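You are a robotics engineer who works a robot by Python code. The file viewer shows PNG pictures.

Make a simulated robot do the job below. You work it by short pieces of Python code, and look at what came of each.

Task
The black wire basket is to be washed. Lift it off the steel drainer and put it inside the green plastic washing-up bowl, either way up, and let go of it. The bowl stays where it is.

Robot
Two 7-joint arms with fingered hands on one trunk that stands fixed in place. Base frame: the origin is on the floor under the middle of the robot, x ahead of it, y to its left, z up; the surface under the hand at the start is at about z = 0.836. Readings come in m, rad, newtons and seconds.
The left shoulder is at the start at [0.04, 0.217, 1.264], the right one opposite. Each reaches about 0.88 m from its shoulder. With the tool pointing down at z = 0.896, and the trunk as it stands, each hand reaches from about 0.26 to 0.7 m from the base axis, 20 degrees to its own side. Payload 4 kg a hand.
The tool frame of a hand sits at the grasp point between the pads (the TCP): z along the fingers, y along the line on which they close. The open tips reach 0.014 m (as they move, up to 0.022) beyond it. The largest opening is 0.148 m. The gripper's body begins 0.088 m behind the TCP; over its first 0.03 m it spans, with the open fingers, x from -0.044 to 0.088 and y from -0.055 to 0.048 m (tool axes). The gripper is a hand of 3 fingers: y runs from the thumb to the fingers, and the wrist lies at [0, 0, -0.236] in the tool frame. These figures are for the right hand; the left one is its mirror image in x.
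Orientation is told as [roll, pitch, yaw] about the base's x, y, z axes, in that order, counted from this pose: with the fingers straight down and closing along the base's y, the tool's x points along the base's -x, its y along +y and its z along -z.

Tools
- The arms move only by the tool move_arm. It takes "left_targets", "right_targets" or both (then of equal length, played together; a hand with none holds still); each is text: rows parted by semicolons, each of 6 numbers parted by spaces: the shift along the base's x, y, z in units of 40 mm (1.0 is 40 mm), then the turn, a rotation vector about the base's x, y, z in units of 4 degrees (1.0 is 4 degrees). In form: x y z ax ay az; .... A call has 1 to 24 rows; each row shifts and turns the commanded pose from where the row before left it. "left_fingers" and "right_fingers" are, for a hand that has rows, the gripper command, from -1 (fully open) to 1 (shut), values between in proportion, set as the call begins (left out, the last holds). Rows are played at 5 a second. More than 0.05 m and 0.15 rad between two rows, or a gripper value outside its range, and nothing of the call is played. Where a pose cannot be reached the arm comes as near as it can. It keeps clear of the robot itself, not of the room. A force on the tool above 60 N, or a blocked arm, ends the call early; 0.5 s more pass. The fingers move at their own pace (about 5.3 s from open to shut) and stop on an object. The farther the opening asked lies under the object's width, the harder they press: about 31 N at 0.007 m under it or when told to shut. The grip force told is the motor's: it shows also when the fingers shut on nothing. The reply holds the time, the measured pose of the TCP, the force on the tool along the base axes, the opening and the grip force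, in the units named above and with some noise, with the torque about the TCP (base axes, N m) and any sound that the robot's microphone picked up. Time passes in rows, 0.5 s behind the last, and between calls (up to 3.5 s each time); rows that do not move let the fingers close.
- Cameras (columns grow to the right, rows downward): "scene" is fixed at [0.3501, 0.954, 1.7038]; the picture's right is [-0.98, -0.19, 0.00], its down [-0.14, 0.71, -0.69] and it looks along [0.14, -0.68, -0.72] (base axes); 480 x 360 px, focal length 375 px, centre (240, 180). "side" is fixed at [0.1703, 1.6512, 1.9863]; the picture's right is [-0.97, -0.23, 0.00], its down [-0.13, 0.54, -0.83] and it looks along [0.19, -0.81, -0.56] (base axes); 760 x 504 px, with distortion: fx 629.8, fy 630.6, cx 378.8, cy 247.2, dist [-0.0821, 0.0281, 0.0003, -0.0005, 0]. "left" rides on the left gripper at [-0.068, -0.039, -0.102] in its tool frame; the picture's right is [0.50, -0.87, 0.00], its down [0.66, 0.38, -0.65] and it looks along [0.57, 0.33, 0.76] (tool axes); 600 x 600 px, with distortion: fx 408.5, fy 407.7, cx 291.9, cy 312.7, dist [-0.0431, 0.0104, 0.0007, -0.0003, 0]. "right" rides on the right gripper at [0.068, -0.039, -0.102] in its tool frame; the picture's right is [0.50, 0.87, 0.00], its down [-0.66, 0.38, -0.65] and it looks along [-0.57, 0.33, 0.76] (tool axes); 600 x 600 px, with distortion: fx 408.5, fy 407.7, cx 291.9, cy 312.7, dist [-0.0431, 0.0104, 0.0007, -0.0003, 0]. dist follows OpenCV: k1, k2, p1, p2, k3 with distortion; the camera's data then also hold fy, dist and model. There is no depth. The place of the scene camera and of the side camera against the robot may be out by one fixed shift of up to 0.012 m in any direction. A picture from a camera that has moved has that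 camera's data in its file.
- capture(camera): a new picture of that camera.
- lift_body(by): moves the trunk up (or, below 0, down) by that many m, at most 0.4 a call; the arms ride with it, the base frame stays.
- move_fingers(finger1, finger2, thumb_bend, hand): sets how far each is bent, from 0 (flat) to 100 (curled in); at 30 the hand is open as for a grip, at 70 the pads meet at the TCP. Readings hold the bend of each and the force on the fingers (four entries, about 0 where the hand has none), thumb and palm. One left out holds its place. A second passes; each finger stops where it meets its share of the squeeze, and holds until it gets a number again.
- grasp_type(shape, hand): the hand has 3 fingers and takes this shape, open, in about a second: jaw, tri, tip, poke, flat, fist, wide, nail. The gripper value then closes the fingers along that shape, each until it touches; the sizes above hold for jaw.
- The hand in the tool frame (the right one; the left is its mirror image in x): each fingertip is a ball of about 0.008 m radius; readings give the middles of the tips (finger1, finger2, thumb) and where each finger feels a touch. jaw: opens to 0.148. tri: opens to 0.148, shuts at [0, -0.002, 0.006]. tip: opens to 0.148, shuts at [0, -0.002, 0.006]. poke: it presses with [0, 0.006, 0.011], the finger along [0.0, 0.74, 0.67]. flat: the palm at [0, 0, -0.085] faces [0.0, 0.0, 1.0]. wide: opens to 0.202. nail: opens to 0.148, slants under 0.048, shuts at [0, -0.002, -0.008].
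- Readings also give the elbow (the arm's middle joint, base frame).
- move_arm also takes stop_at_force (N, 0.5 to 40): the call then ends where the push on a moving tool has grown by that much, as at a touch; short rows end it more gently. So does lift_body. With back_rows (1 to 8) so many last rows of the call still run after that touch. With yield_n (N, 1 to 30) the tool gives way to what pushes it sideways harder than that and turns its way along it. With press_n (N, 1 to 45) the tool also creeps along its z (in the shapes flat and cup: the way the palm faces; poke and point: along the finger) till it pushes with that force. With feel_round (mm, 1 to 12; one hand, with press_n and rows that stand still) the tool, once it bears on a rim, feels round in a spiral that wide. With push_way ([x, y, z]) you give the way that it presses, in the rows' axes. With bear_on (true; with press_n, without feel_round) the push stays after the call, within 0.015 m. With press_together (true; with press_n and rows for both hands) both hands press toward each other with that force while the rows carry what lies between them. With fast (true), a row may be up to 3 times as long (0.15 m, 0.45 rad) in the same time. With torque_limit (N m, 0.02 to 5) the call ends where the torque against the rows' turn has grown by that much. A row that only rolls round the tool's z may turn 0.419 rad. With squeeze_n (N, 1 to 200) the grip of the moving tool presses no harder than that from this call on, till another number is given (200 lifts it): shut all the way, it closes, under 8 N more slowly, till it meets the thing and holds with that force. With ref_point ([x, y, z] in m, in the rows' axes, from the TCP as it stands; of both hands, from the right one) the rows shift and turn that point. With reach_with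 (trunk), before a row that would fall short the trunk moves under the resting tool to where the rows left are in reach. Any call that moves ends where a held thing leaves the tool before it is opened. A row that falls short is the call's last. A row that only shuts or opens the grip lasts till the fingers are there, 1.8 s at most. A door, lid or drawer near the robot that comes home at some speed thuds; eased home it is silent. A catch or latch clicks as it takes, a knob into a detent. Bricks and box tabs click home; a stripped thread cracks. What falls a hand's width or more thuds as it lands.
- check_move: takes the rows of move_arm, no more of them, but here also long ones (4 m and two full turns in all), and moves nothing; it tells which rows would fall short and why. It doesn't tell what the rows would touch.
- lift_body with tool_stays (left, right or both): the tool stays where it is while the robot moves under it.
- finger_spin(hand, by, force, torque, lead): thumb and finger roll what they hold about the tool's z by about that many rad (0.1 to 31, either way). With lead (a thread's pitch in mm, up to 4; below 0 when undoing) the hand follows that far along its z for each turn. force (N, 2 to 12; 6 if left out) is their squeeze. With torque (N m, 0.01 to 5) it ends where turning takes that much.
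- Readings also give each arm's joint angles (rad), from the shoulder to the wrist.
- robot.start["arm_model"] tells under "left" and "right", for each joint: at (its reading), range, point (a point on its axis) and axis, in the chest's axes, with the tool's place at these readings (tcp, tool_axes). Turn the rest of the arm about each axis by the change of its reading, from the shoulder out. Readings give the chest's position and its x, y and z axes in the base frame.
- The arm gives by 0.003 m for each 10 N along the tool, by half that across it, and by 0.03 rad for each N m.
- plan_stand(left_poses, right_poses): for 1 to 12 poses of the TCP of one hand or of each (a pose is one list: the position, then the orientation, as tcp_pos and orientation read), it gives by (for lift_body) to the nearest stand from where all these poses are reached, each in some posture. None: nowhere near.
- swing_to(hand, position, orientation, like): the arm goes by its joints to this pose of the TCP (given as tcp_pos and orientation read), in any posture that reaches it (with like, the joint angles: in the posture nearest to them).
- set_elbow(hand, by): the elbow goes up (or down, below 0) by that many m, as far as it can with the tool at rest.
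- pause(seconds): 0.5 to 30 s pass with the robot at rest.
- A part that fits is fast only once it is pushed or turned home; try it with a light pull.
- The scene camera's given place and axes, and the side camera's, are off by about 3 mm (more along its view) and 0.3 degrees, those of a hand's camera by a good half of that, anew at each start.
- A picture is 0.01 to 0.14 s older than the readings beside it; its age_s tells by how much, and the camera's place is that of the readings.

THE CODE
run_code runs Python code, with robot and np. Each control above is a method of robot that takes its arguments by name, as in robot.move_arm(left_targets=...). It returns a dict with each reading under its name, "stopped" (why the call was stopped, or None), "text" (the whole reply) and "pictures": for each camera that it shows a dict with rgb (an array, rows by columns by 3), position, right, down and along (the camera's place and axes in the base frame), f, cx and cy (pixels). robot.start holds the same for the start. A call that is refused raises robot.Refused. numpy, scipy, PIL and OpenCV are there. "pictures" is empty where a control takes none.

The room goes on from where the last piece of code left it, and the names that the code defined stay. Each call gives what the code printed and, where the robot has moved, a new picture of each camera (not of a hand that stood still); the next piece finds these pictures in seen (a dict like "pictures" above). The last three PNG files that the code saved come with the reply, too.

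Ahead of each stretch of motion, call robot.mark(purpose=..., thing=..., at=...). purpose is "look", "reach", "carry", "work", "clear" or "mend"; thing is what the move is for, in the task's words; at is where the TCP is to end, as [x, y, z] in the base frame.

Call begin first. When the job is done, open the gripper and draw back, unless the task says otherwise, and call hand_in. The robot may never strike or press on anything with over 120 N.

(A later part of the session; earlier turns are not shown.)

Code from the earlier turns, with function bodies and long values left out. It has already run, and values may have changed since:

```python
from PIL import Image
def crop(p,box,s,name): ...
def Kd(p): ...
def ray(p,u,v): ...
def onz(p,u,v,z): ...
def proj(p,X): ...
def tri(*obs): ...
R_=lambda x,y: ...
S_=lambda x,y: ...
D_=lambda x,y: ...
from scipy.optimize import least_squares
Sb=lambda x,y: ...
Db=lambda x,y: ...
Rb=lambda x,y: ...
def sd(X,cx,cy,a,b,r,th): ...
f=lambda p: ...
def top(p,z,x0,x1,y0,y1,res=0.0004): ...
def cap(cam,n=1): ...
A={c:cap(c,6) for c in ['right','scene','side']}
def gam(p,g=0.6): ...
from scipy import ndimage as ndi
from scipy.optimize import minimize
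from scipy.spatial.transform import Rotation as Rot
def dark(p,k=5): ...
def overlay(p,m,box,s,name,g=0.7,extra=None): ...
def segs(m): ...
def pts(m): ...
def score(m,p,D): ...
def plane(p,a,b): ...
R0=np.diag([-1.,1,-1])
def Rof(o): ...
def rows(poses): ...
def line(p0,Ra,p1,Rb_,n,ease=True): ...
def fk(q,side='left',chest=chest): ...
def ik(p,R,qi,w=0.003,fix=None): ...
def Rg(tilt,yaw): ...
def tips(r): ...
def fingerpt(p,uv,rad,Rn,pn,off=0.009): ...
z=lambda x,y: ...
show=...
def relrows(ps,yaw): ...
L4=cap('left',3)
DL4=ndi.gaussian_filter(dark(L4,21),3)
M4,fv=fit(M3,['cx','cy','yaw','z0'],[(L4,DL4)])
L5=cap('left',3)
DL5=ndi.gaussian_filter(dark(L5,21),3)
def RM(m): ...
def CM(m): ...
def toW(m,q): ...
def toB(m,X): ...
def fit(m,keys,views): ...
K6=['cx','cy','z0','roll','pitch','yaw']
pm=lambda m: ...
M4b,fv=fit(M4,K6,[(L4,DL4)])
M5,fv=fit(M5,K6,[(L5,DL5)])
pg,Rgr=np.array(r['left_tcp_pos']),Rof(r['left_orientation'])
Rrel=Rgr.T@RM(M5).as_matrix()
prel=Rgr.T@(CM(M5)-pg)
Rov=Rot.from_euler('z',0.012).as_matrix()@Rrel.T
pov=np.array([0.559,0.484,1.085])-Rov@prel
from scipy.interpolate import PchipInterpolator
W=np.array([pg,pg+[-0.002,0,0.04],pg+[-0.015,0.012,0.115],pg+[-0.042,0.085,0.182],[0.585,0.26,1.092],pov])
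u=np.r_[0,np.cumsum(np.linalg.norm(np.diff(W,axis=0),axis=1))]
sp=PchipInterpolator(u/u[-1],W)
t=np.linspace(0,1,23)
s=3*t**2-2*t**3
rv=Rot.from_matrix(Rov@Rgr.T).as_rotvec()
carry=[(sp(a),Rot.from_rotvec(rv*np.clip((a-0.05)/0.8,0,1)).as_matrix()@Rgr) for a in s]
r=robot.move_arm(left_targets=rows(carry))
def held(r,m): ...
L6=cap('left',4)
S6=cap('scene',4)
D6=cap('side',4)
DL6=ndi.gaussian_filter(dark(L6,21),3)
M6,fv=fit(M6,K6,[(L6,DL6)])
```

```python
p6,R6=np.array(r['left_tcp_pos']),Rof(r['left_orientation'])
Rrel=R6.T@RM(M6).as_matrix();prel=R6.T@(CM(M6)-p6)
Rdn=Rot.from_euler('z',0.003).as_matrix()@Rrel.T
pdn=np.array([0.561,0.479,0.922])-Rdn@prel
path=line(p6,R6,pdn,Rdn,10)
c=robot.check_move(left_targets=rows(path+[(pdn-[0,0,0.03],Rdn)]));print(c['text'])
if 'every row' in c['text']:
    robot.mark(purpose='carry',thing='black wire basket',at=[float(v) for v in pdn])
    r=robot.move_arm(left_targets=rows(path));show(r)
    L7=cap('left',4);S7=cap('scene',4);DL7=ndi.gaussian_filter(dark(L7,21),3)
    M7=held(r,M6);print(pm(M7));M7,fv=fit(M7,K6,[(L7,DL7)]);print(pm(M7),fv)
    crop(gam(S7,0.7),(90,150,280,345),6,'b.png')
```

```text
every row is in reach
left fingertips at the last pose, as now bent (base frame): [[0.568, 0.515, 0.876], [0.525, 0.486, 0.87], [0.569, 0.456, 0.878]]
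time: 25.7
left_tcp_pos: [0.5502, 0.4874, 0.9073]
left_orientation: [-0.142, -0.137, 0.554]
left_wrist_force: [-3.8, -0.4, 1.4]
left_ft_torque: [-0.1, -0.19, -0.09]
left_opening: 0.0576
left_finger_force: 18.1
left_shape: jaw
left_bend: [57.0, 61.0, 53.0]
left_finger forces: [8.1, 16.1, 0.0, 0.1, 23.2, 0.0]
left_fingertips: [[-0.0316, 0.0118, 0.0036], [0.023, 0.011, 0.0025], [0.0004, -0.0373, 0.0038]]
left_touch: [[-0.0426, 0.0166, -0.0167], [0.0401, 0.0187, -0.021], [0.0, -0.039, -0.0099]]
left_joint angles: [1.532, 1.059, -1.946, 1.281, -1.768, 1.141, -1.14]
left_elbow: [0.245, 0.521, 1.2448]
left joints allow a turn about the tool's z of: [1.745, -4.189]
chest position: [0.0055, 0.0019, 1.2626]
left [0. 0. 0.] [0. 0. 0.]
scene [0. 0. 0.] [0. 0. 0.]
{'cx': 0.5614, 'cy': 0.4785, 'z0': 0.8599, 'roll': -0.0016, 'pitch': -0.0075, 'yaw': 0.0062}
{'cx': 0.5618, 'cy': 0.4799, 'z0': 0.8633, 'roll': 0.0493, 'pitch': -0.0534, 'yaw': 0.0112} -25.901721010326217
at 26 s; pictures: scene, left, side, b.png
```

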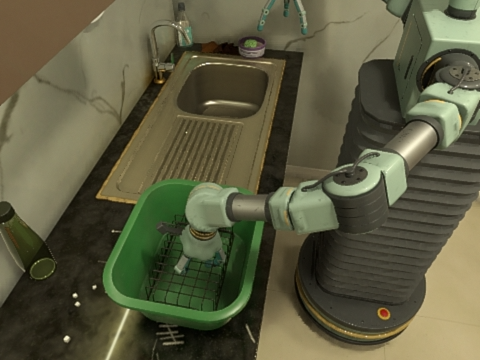

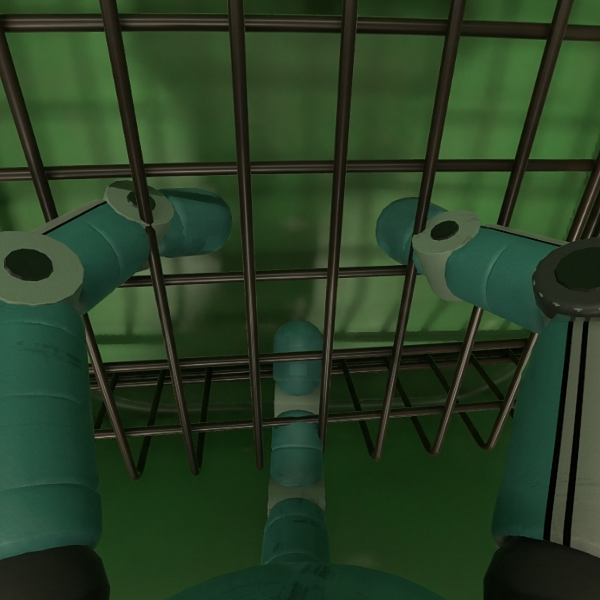

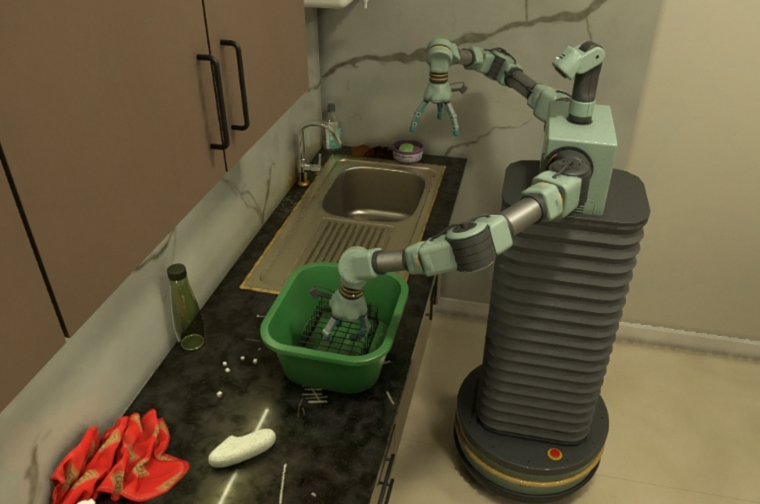

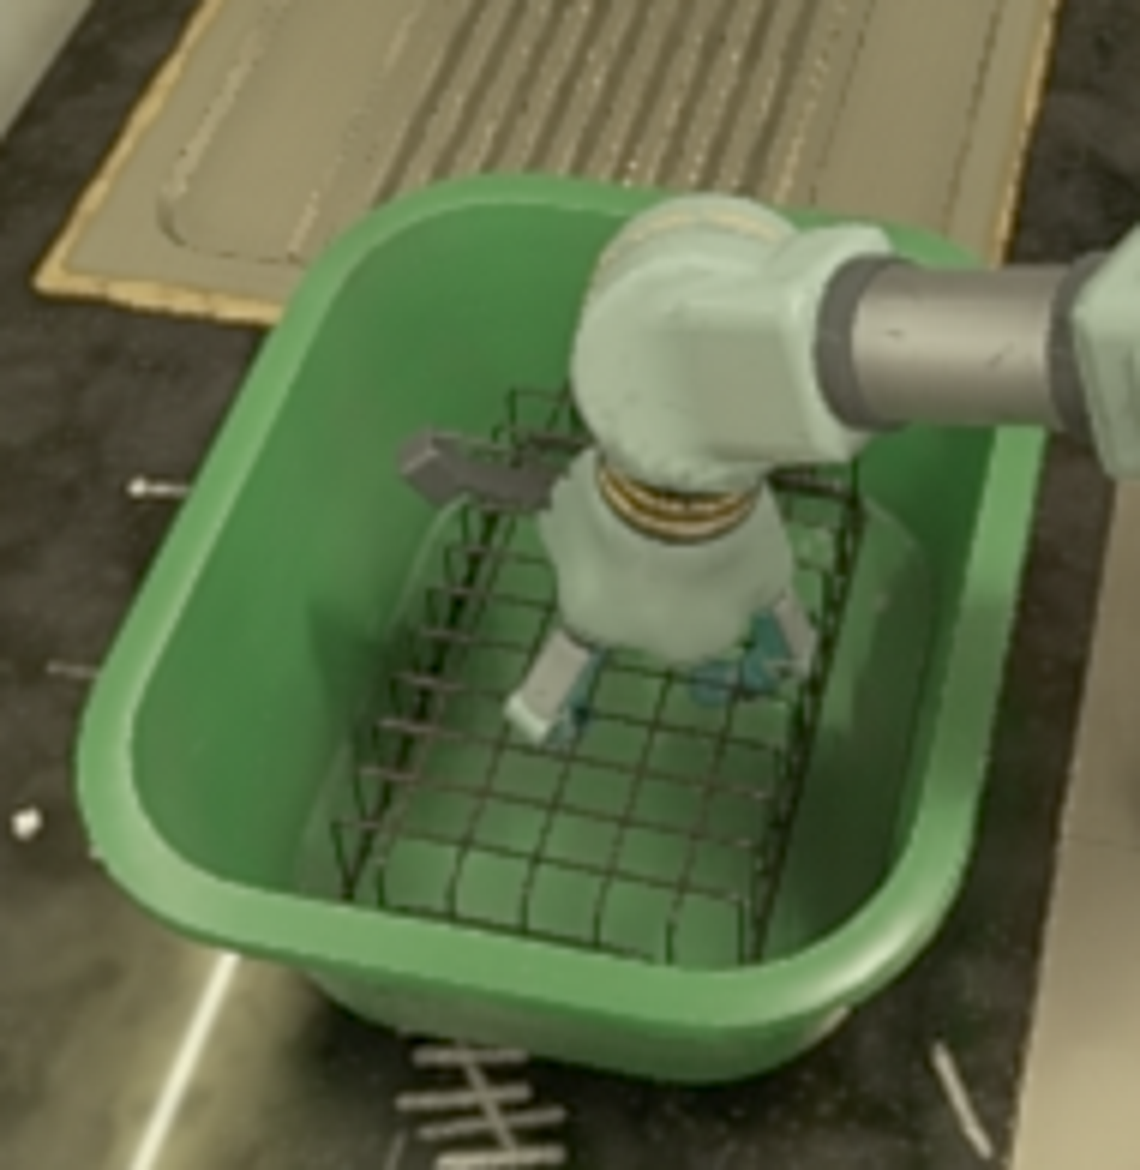

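```python
D7=cap('side',4)
overlay(L7,M7,(0,0,600,600),2,'a.png',extra=tips(r))
def gmask(p):
    a=np.asarray(p['rgb'],float);return (a[...,1]-a[...,0])/(a.sum(2)+30)
def shift(pa,pb,box):
    a=gmask(pa);b=gmask(pb);x0,y0,x1,y1=box;Y,X=np.mgrid[y0:y1,x0:x1]
    s=least_squares(lambda t:(ndi.map_coordinates(b,[Y+t[1],X+t[0]],order=3)*t[2]+t[3]-a[Y,X]).ravel(),[0.1,0.1,1,0]);return s.x[:2]
for box in [(100,270,125,305),(145,175,180,200),(215,300,255,332)]:
    t=shift(A['scene'],S7,box);c=np.array([(box[0]+box[2])/2,(box[1]+box[3])/2]);print(box,t,onz(S7,*(c+t),0.985)-onz(S7,*c,0.985))
print(toW(M7,[[sx*0.083,sy*0.132,-0.003] for sx in(-1,1) for sy in(-1,1)]))
print(toB(M7,tips(r)))
overlay(S7,M7,(130,205,260,325),9,'b.png')
overlay(D7,M7,(280,285,400,370),9,'c.png')
```

```text
side [0. 0. 0.] [0. 0. 0.]
(100, 270, 125, 305) [-1.092   0.2462] [0.002 0.001 0.   ]
(145, 175, 180, 200) [-1.08    0.3016] [0.0024 0.0016 0.    ]
(215, 300, 255, 332) [-0.3987 -0.2641] [ 0.0009 -0.0004 -0.    ]
[[0.4841 0.3503 0.8496]
 [0.4805 0.614  0.8626]
 [0.6499 0.3522 0.8585]
 [0.6462 0.6158 0.8714]]
[[  9.1724  32.8151 -19.0581]
 [-37.2227   4.0952 -21.4403]
 [  6.4876 -25.4869 -13.717 ]]
at 26 s; pictures: a.png, b.png, c.png
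```

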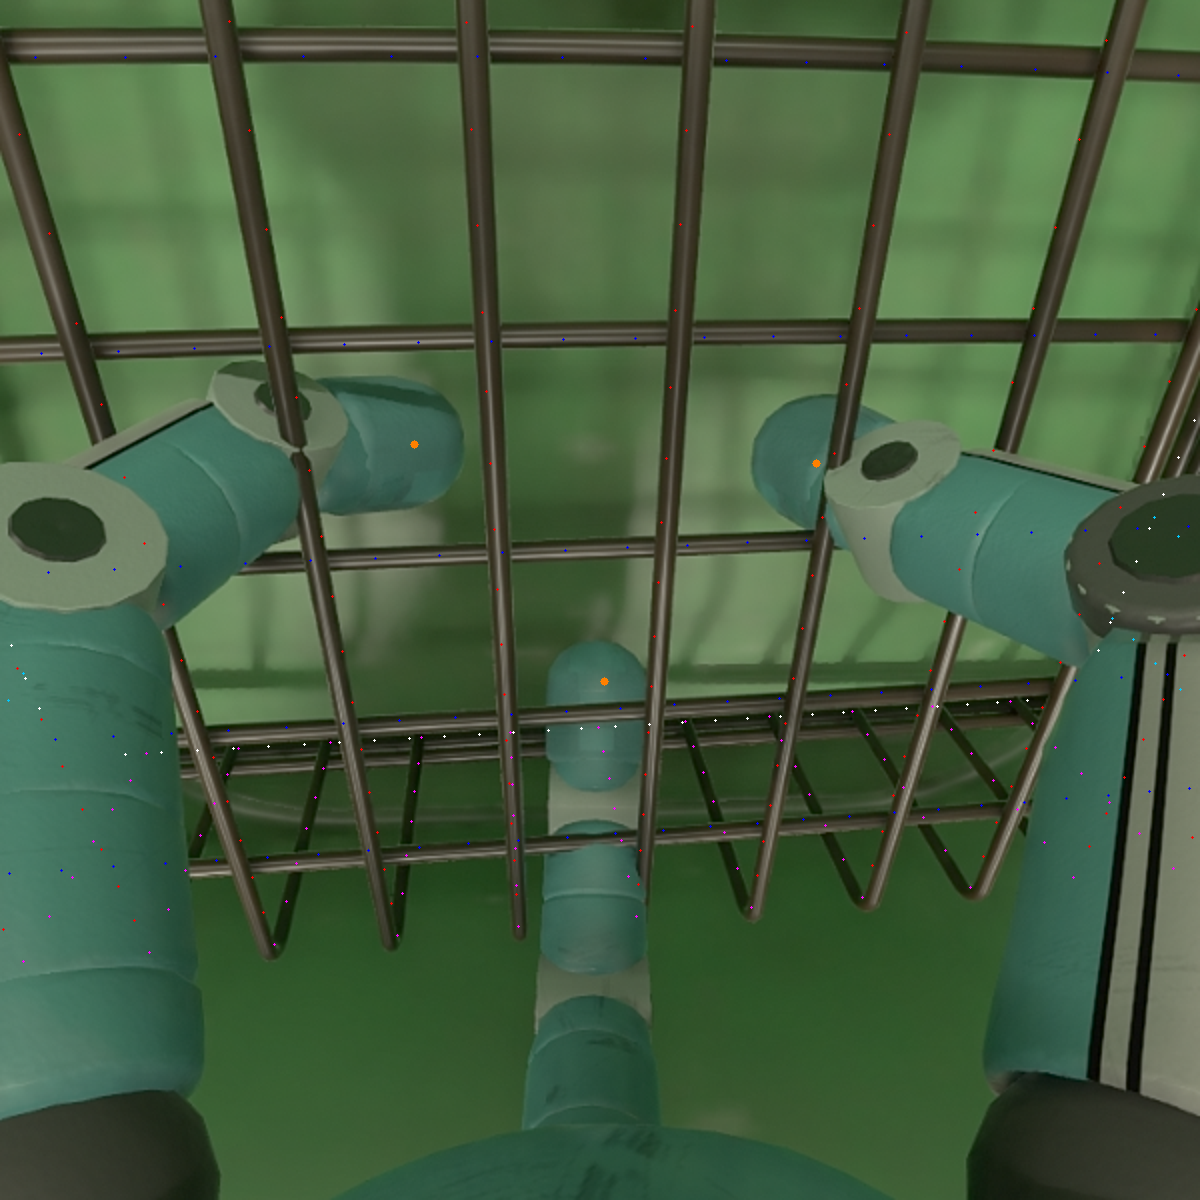

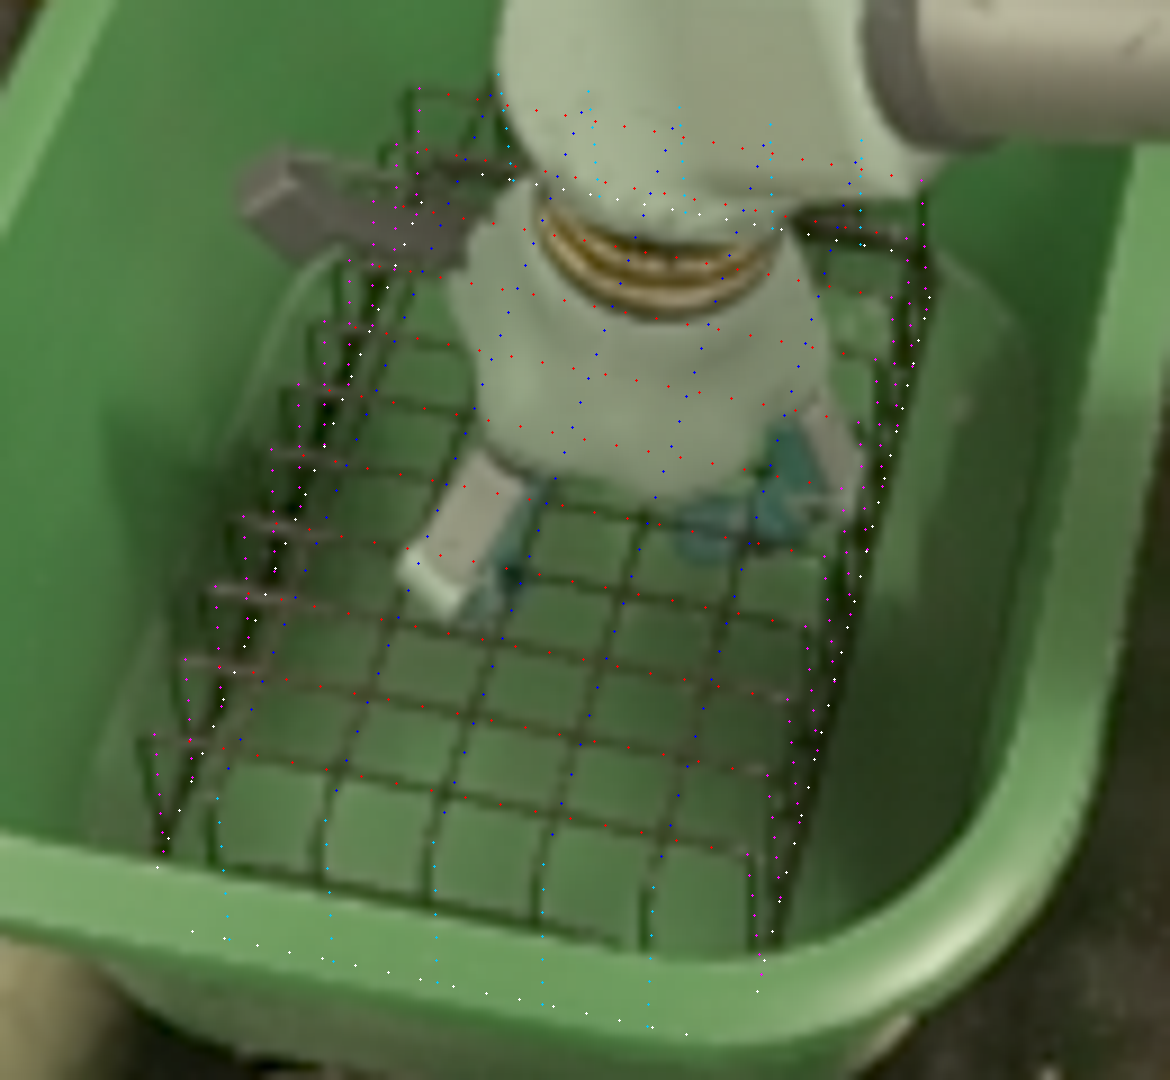

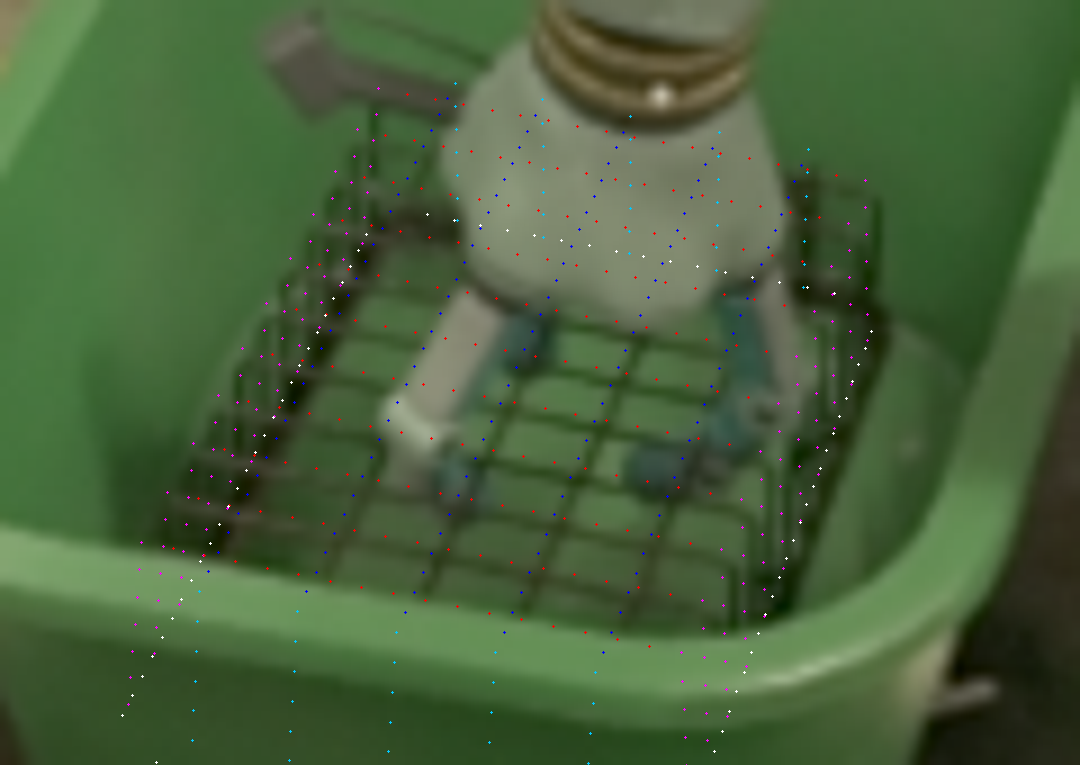

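```python
p7,R7=np.array(r['left_tcp_pos']),Rof(r['left_orientation'])
Rrel=R7.T@RM(M7).as_matrix();prel=R7.T@(CM(M7)-p7)
Rlv=Rot.from_euler('xyz',[0.015,-0.015,0.005]).as_matrix()@Rrel.T
rv=Rot.from_matrix(Rlv@R7.T).as_rotvec();c0=CM(M7);c1=np.array([0.5585,0.480,0.900])
path=[(p7,R7)]
for a,b in [(0.4,0.05),(0.8,0.2),(1,0.4),(1,0.55),(1,0.7),(1,0.85),(1,1)]:
    R=Rot.from_rotvec(a*rv).as_matrix()@R7;path.append((c0+(c1-c0)*[a,a,b]-R@prel,R))
robot.mark(purpose='carry',thing='black wire basket',at=[float(v) for v in path[-1][0]])
r=robot.move_arm(left_targets=rows(path),stop_at_force=4);show(r)
L8=cap('left',4);S8=cap('scene',4);DL8=ndi.gaussian_filter(dark(L8,21),3)
M8=held(r,M7);print(pm(M8));M8,fv=fit(M8,K6,[(L8,DL8)]);print(pm(M8),fv)
print(toW(M8,[[sx*0.083,sy*0.132,-0.003] for sx in(-1,1) for sy in(-1,1)]));print(toB(M8,tips(r)))
def bowlshift(S):
    for box in [(100,270,125,305),(145,175,180,200),(215,300,255,332)]:
        t=shift(A['scene'],S,box);c=np.array([(box[0]+box[2])/2,(box[1]+box[3])/2]);print('bowl',onz(S,*(c+t),0.985)-onz(S,*c,0.985))
bowlshift(S8)
overlay(L8,M8,(0,0,600,600),2,'a.png',extra=tips(r))
crop(gam(S8,0.7),(90,150,280,345),6,'b.png')
```

```text
time: 27.1
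left_tcp_pos: [0.5485, 0.4867, 0.9057]
left_orientation: [-0.152, -0.107, 0.544]
left_wrist_force: [1.6, -1.7, -2.3]
left_ft_torque: [-0.08, 0.02, 0.0]
left_opening: 0.0569
left_finger_force: 17.9
left_shape: jaw
left_bend: [58.0, 61.0, 53.0]
left_finger forces: [7.6, 14.9, 0.0, 0.0, 27.6, 0.0]
left_fingertips: [[-0.0297, 0.0097, 0.0042], [0.023, 0.011, 0.0025], [0.0004, -0.0373, 0.0038]]
left_touch: [[-0.0429, 0.0165, -0.021], [0.0403, 0.0176, -0.0225], [0.0009, -0.0393, -0.0098]]
left_joint angles: [1.522, 1.052, -1.937, 1.251, -1.73, 1.161, -1.192]
left_elbow: [0.2432, 0.5203, 1.245]
left joints allow a turn about the tool's z of: [1.745, -4.189]
chest position: [0.0061, 0.0013, 1.2639]
stopped in row 4 (left hand): the force on the tool changed by as much as was asked; the commanded pose now lies on the row's line, as far along as the tool got
left [0. 0. 0.] [0. 0. 0.]
scene [0. 0. 0.] [0. 0. 0.]
{'cx': 0.5604, 'cy': 0.4795, 'z0': 0.8617, 'roll': 0.0252, 'pitch': -0.0329, 'yaw': 0.001}
{'cx': 0.5603, 'cy': 0.4778, 'z0': 0.8619, 'roll': 0.0582, 'pitch': -0.037, 'yaw': 0.0046} -25.20015772374547
[[0.4805 0.3493 0.8483]
 [0.4788 0.6128 0.8636]
 [0.6464 0.3501 0.8544]
 [0.6447 0.6136 0.8698]]
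[[  8.8083  30.983  -20.7715]
 [-37.2005   5.2119 -21.728 ]
 [  6.4324 -24.264  -13.2024]]
bowl [0.002 0.001 0.   ]
bowl [ 0.0025  0.0016 -0.    ]
bowl [ 0.0011 -0.0003  0.    ]
at 27 s; pictures: scene, left, side, a.png, b.png
```

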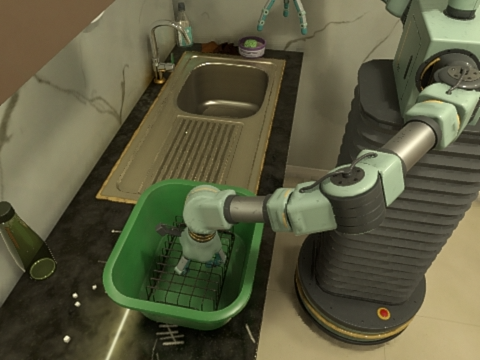

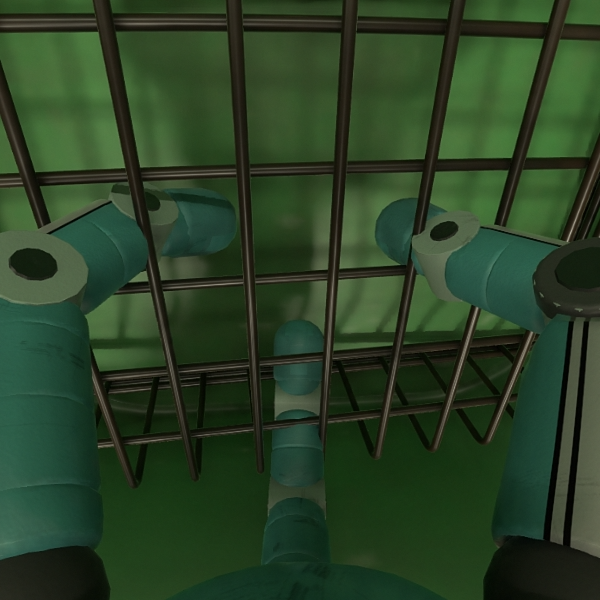

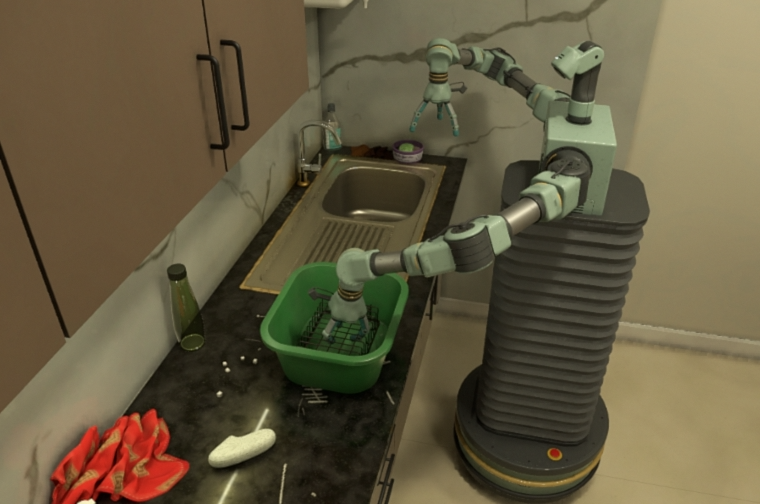

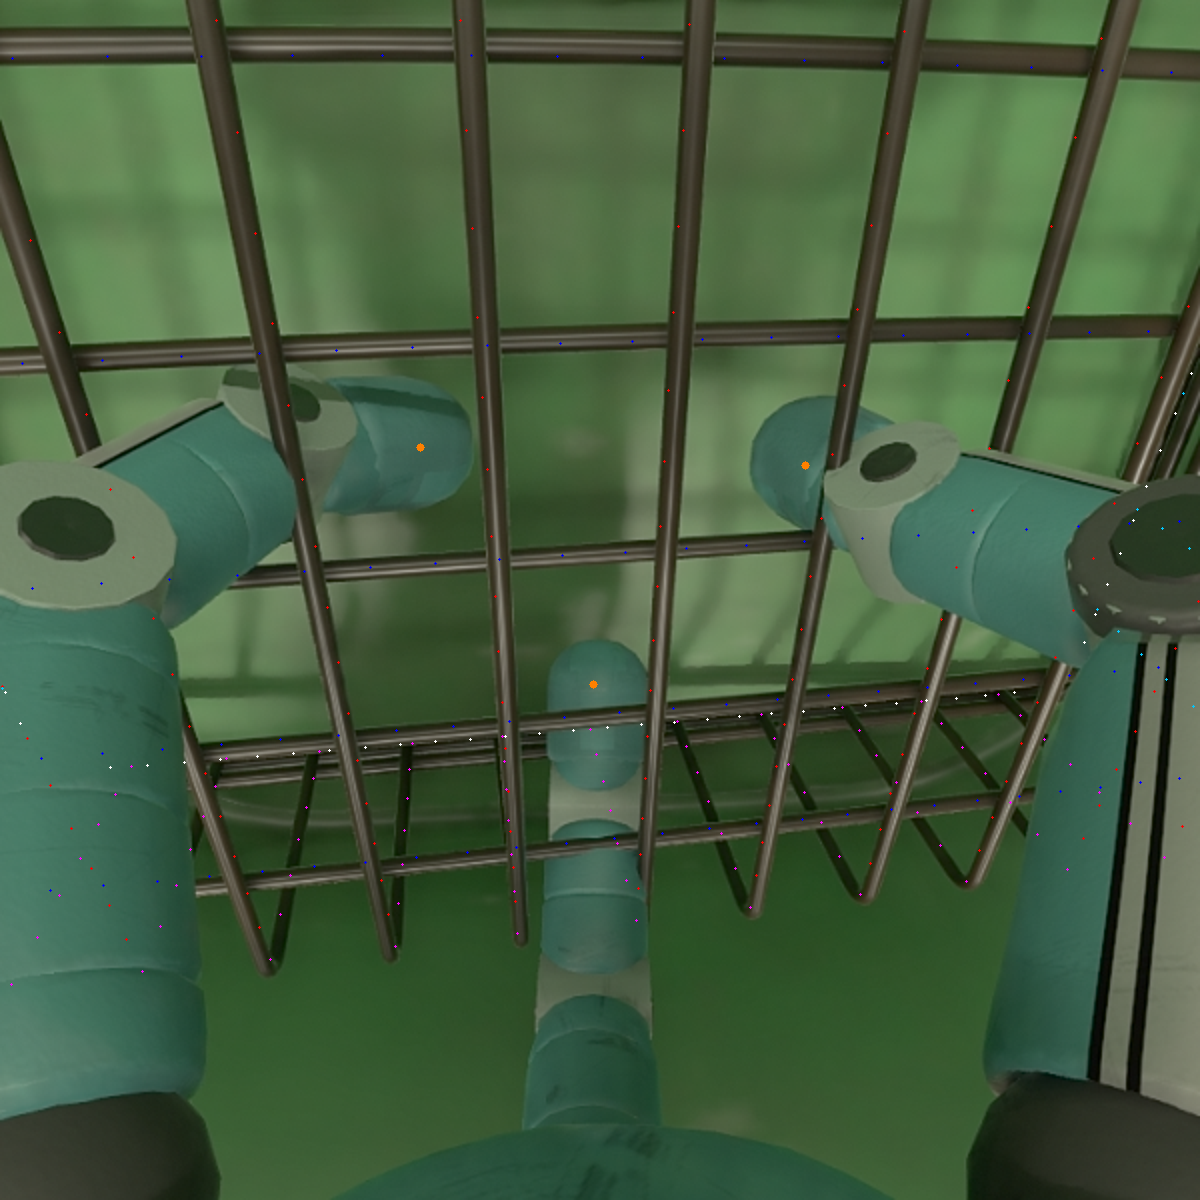

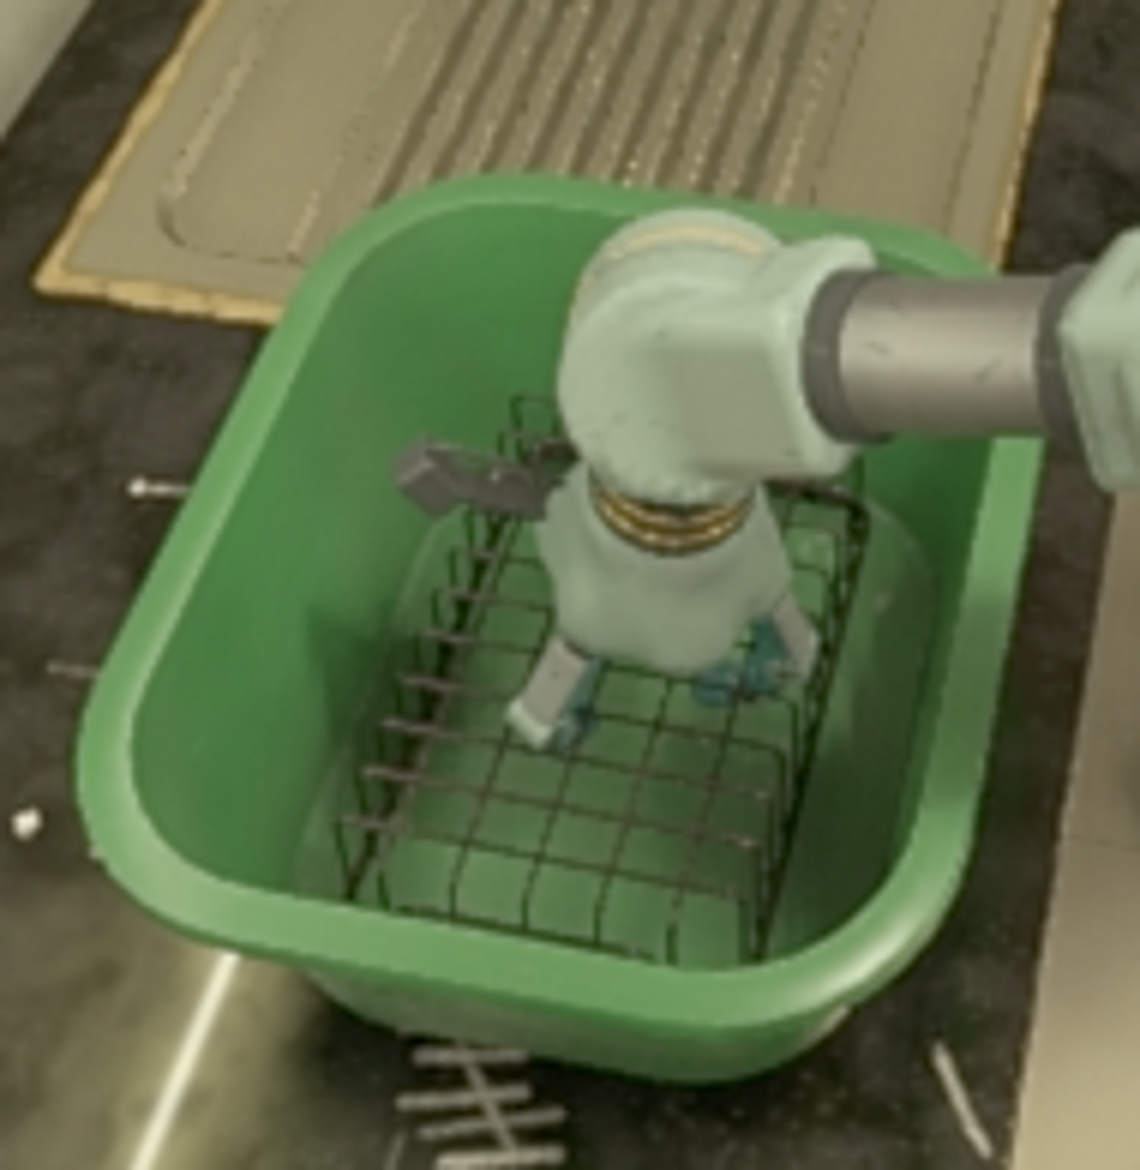

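```python
p8,R8=np.array(r['left_tcp_pos']),Rof(r['left_orientation'])
Rrel=R8.T@RM(M8).as_matrix();prel=R8.T@(CM(M8)-p8)
piv=np.array([0.479,0.613,0.864])
path=[]
for a in np.linspace(0,1,6):
    Q=Rot.from_rotvec(a*np.array([0.05,0.02,0])).as_matrix();path.append((piv+Q@(p8-piv)+a*np.array([0,0,-0.002]),Q@R8))
robot.mark(purpose='carry',thing='black wire basket',at=[float(v) for v in path[-1][0]])
r=robot.move_arm(left_targets=rows(path),stop_at_force=5);show(r)
L9=cap('left',4);S9=cap('scene',4);DL9=ndi.gaussian_filter(dark(L9,21),3)
M9=held(r,M8);print(pm(M9));M9,fv=fit(M9,K6,[(L9,DL9)]);print(pm(M9),fv)
print(toW(M9,[[sx*0.083,sy*0.132,-0.003] for sx in(-1,1) for sy in(-1,1)]));print(toB(M9,tips(r)))
bowlshift(S9)
overlay(L9,M9,(0,0,600,600),2,'a.png',extra=tips(r))
```

```text
time: 28.4
left_tcp_pos: [0.5497, 0.4856, 0.9034]
left_orientation: [-0.13, -0.107, 0.541]
left_wrist_force: [3.0, -1.5, -1.4]
left_ft_torque: [-0.11, -0.06, -0.01]
left_opening: 0.0569
left_finger_force: 17.6
left_shape: jaw
left_bend: [58.0, 61.0, 53.0]
left_finger forces: [7.5, 16.9, 0.0, 0.0, 27.5, 0.1]
left_fingertips: [[-0.0292, 0.0112, 0.0042], [0.023, 0.011, 0.0025], [-0.0003, -0.0356, 0.0038]]
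left_touch: [[-0.041, 0.0158, -0.0198], [0.0403, 0.0177, -0.0215], [0.0009, -0.0387, -0.0116]]
left_joint angles: [1.527, 1.04, -1.948, 1.25, -1.752, 1.176, -1.182]
left_elbow: [0.2467, 0.5159, 1.2427]
left joints allow a turn about the tool's z of: [1.745, -4.189]
chest position: [0.006, 0.001, 1.2639]
stopped in row 4 (left hand): the force on the tool changed by as much as was asked; the commanded pose now lies on the row's line, as far along as the tool got
left [0. 0. 0.] [0. 0. 0.]
scene [0. 0. 0.] [0. 0. 0.]
{'cx': 0.5617, 'cy': 0.4764, 'z0': 0.8593, 'roll': 0.0769, 'pitch': -0.0258, 'yaw': 0.0033}
{'cx': 0.5606, 'cy': 0.4779, 'z0': 0.862, 'roll': 0.0645, 'pitch': -0.0457, 'yaw': 0.0071} -24.239156150796603
[[0.4818 0.3496 0.8469]
 [0.4792 0.6131 0.8639]
 [0.6477 0.3508 0.8545]
 [0.645  0.6142 0.8715]]
[[  8.3374  30.5445 -23.4647]
 [-36.6385   3.9941 -23.5713]
 [  6.7533 -23.9974 -16.5165]]
bowl [0.0016 0.001  0.    ]
bowl [0.002  0.0015 0.    ]
bowl [ 0.0009 -0.0002  0.    ]
at 28 s; pictures: scene, side, a.png
```

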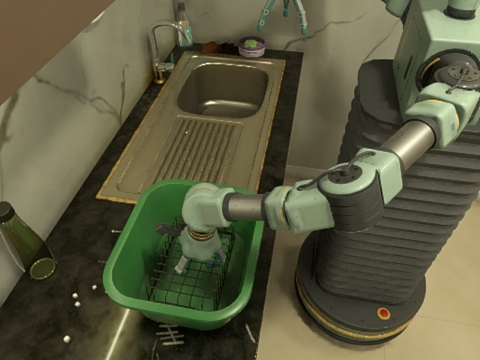

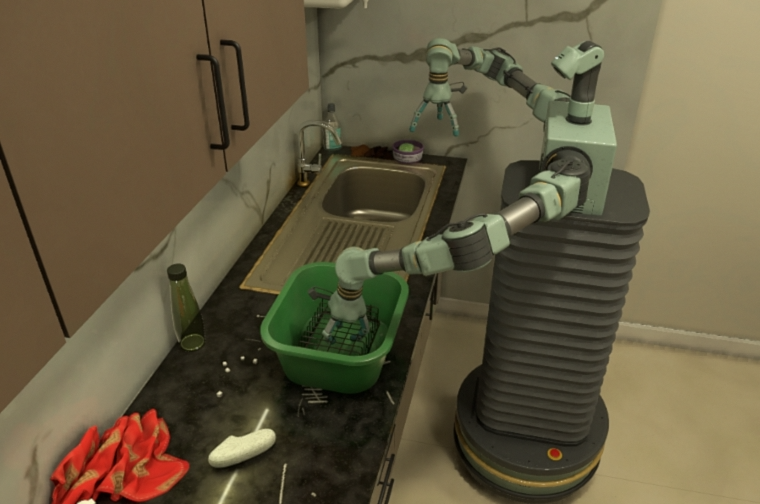

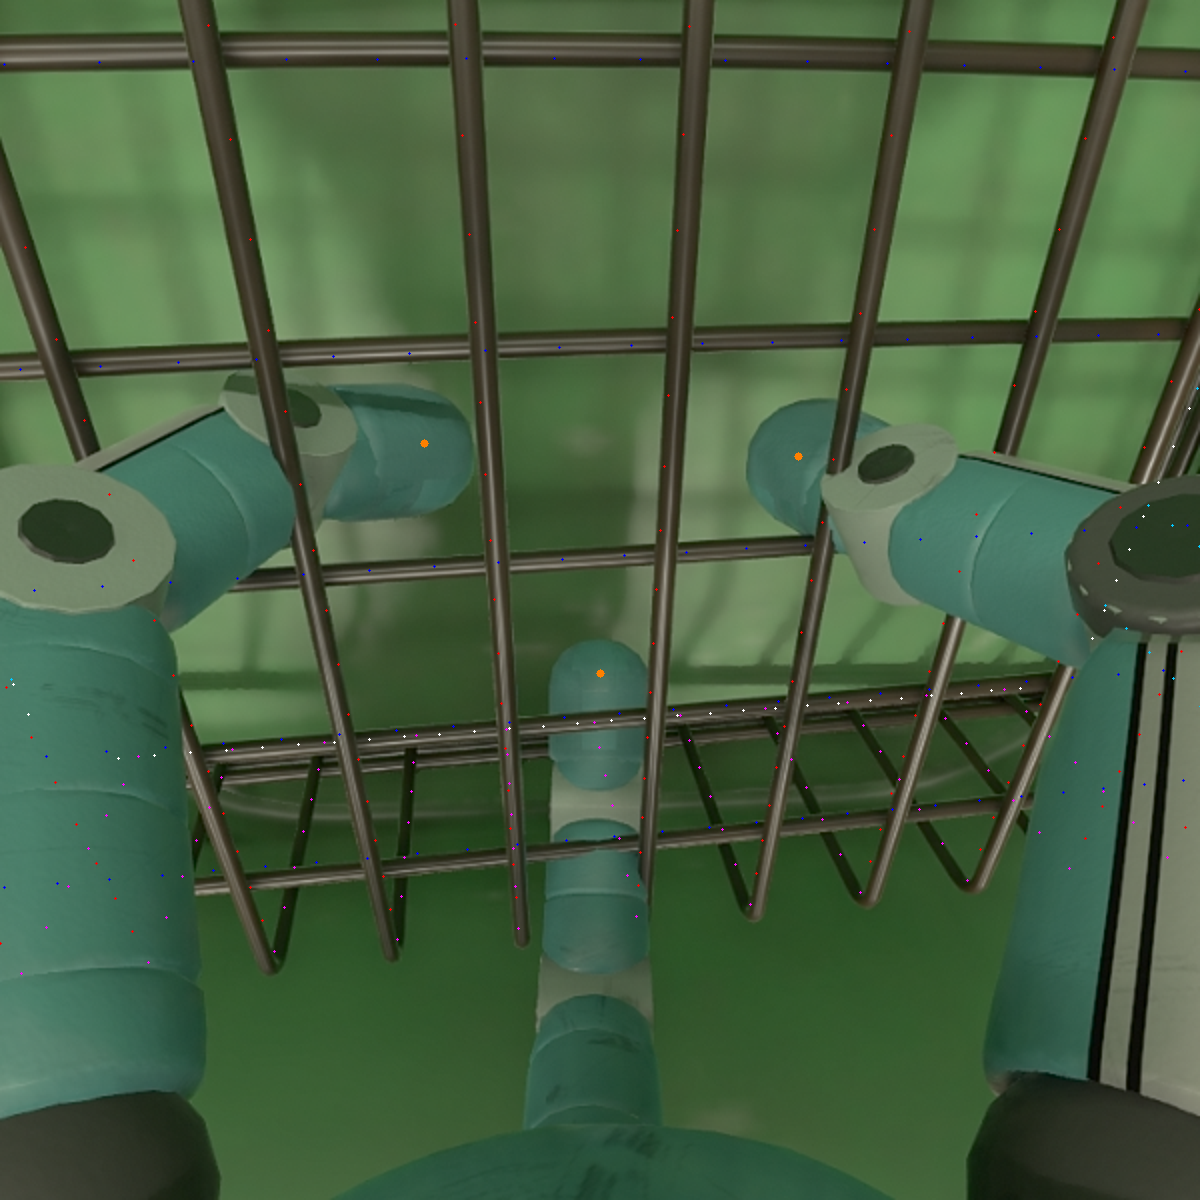

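```python
p9,R9=np.array(r['left_tcp_pos']),Rof(r['left_orientation'])
Rin=RM(M4b).inv().as_matrix()@Rof([-0.087,-0.153,0.585]);pin=RM(M4b).inv().apply(np.array([0.6626,0.0143,0.8937])-CM(M4b))
print(pin)
Rre=RM(M9).as_matrix()@Rin;pre_=CM(M9)+RM(M9).apply(pin+[-0.001,0.0005,0.0005])
path=line(p9,R9,pre_,Rre,6,ease=False);path+=[path[-1]]
print(pre_-p9,Rot.from_matrix(Rre@R9.T).as_rotvec())
robot.mark(purpose='clear',thing='black wire basket',at=[float(v) for v in pre_])
r=robot.move_arm(left_targets=rows(path),left_fingers=-0.124);show(r)
def look(r,m,k=21):
    L=cap('left',4);D=ndi.gaussian_filter(dark(L,k),3)
    m,fv=fit(m,K6,[(L,ndi.gaussian_filter(D,5))]);m,fv=fit(m,K6,[(L,D)]);print(pm(m),fv)
    print(toW(m,[[sx*0.083,sy*0.132,-0.003] for sx in(-1,1) for sy in(-1,1)]));print(toB(m,tips(r)))
    overlay(L,m,(0,0,600,600),2,'a.png',extra=tips(r));bowlshift(cap('scene',4));return m
M10=look(r,M9)
```

```text
[-0.0101  0.0095 -0.0062]
[-0.0001  0.0025  0.013 ] [ 0.1246 -0.0627  0.0077]
time: 30.3
left_tcp_pos: [0.5488, 0.4872, 0.9162]
left_orientation: [-0.044, -0.223, 0.54]
left_wrist_force: [-0.4, -1.8, -2.2]
left_ft_torque: [-0.13, 0.07, -0.07]
left_opening: 0.0764
left_finger_force: 0.1
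left_shape: jaw
left_bend: [51.0, 48.0, 49.0]
left_finger forces: [22.2, 0.7, 0.0, 0.0, 17.3, 0.1]
left_fingertips: [[-0.0391, 0.019, 0.0061], [0.0418, 0.0245, 0.0058], [0.0001, -0.0471, 0.0059]]
left_touch: [[-0.0529, 0.0328, -0.0106], [0.0583, 0.0255, -0.0208], [0.004, -0.0556, -0.0056]]
left_joint angles: [1.592, 1.065, -2.002, 1.407, -1.974, 1.159, -0.948]
left_elbow: [0.2414, 0.5238, 1.2577]
left joints allow a turn about the tool's z of: [2.094, -4.189]
chest position: [0.0056, 0.0009, 1.2639]
left [0. 0. 0.] [0.     0.0004 0.    ]
{'cx': 0.5594, 'cy': 0.4797, 'z0': 0.8655, 'roll': 0.1264, 'pitch': -0.0322, 'yaw': 0.0308} -22.023367817952117
[[0.4828 0.3543 0.8437]
 [0.4737 0.616  0.877 ]
 [0.6487 0.3594 0.8491]
 [0.6395 0.6211 0.8824]]
[[ 14.8808  42.1774 -13.3229]
 [-57.2392   6.8299 -24.4762]
 [ 12.909  -34.5361  -9.1943]]
scene [0. 0. 0.] [0. 0. 0.]
bowl [0.0016 0.0029 0.    ]
bowl [ 0.0022  0.0031 -0.    ]
bowl [-0.0007  0.0004  0.    ]
at 31 s; pictures: scene, left, side, a.png
```

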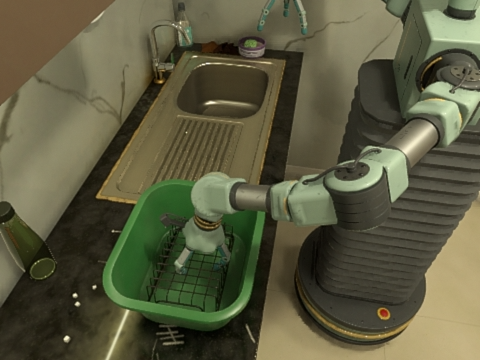

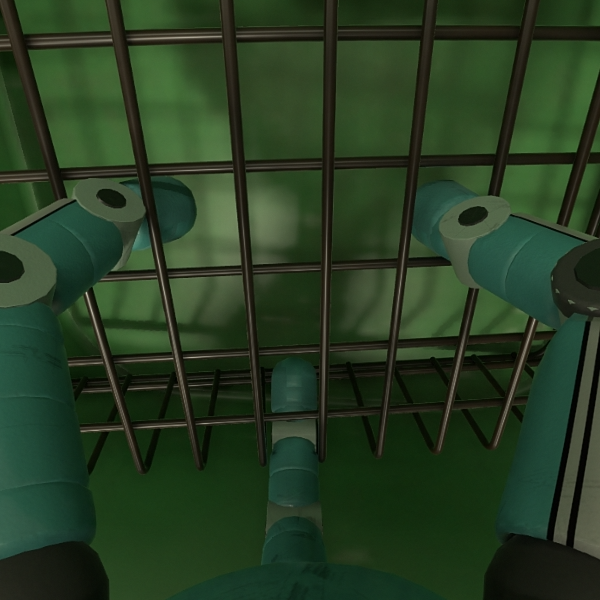

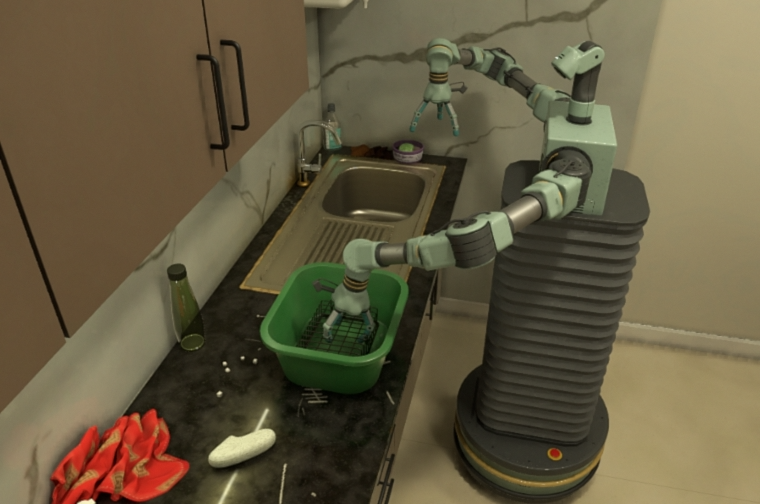

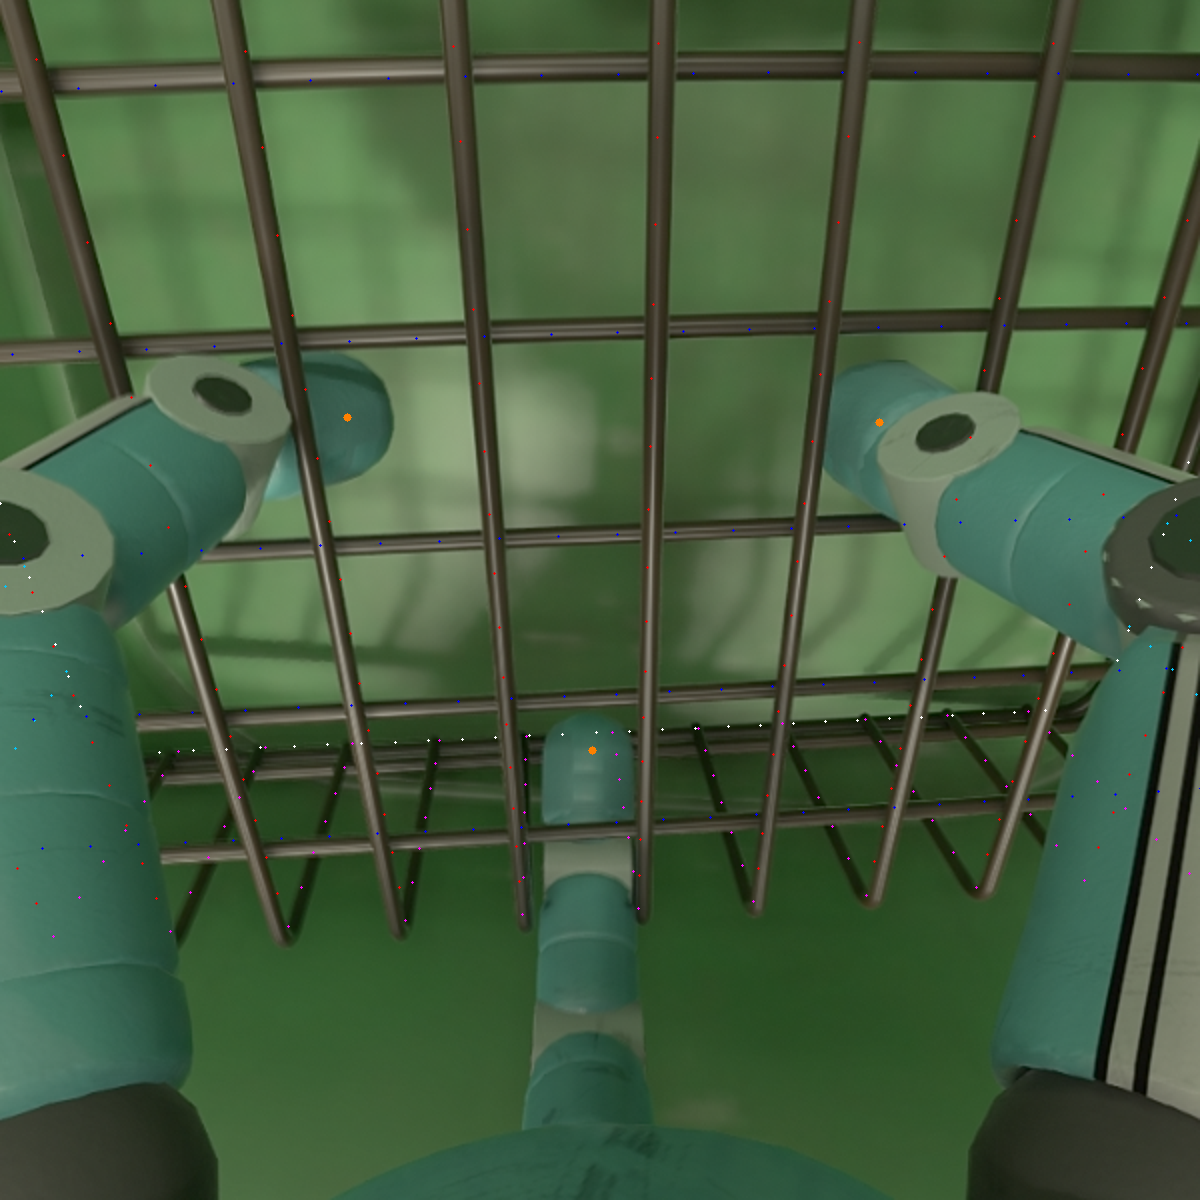

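```python
robot.mark(purpose='mend',thing='black wire basket',at=[float(v) for v in np.array(r['left_tcp_pos'])+[0,-0.002,0.001]])
r=robot.move_arm(left_targets='0 -0.025 0.0125 0 0 0; 0 -0.025 0.0125 0 0 0; 0 0 0 0 0 0; 0 0 0 0 0 0',left_fingers=-0.015);show(r)
M11=look(r,M10)
```

```text
time: 32.2
left_tcp_pos: [0.5467, 0.4881, 0.9163]
left_orientation: [-0.041, -0.223, 0.542]
left_wrist_force: [-0.4, -0.8, -3.2]
left_mean force: [-0.31, -0.96, -2.36]
left_ft_torque: [-0.06, 0.02, 0.04]
left_opening: 0.0728
left_finger_force: 0.1
left_shape: jaw
left_bend: [51.0, 49.0, 50.0]
left_finger forces: [9.8, 0.2, 0.0, 0.0, 3.3, 0.1]
left_fingertips: [[-0.0371, 0.02, 0.006], [0.0415, 0.024, 0.006], [-0.0003, -0.0443, 0.006]]
left_touch: [[-0.0525, 0.0349, -0.0106], -, [0.0039, -0.0538, -0.0033]]
left_joint angles: [1.593, 1.066, -2.004, 1.415, -1.983, 1.162, -0.935]
left_elbow: [0.2412, 0.5214, 1.2562]
left joints allow a turn about the tool's z of: [2.094, -4.189]
chest position: [0.0063, 0.0012, 1.2631]
stopped in row 4 (left hand): the held thing left the tool; the commanded pose is now the measured one
left [0. 0. 0.] [0. 0. 0.]
{'cx': 0.5573, 'cy': 0.4805, 'z0': 0.8655, 'roll': 0.1357, 'pitch': -0.0117, 'yaw': 0.0556} -25.527690716905095
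[[0.4821 0.3538 0.8443]
 [0.4672 0.615  0.88  ]
 [0.6479 0.3631 0.8462]
 [0.6329 0.6242 0.8819]]
[[ 13.8726  41.8117 -13.5603]
 [-55.9283   7.5664 -25.7689]
 [ 11.5954 -32.1027  -9.0642]]
scene [0. 0. 0.] [0. 0. 0.]
bowl [0.0015 0.003  0.    ]
bowl [ 0.0022  0.0031 -0.    ]
bowl [-0.0008  0.0003 -0.    ]
at 32 s; pictures: scene, left, side, a.png
```

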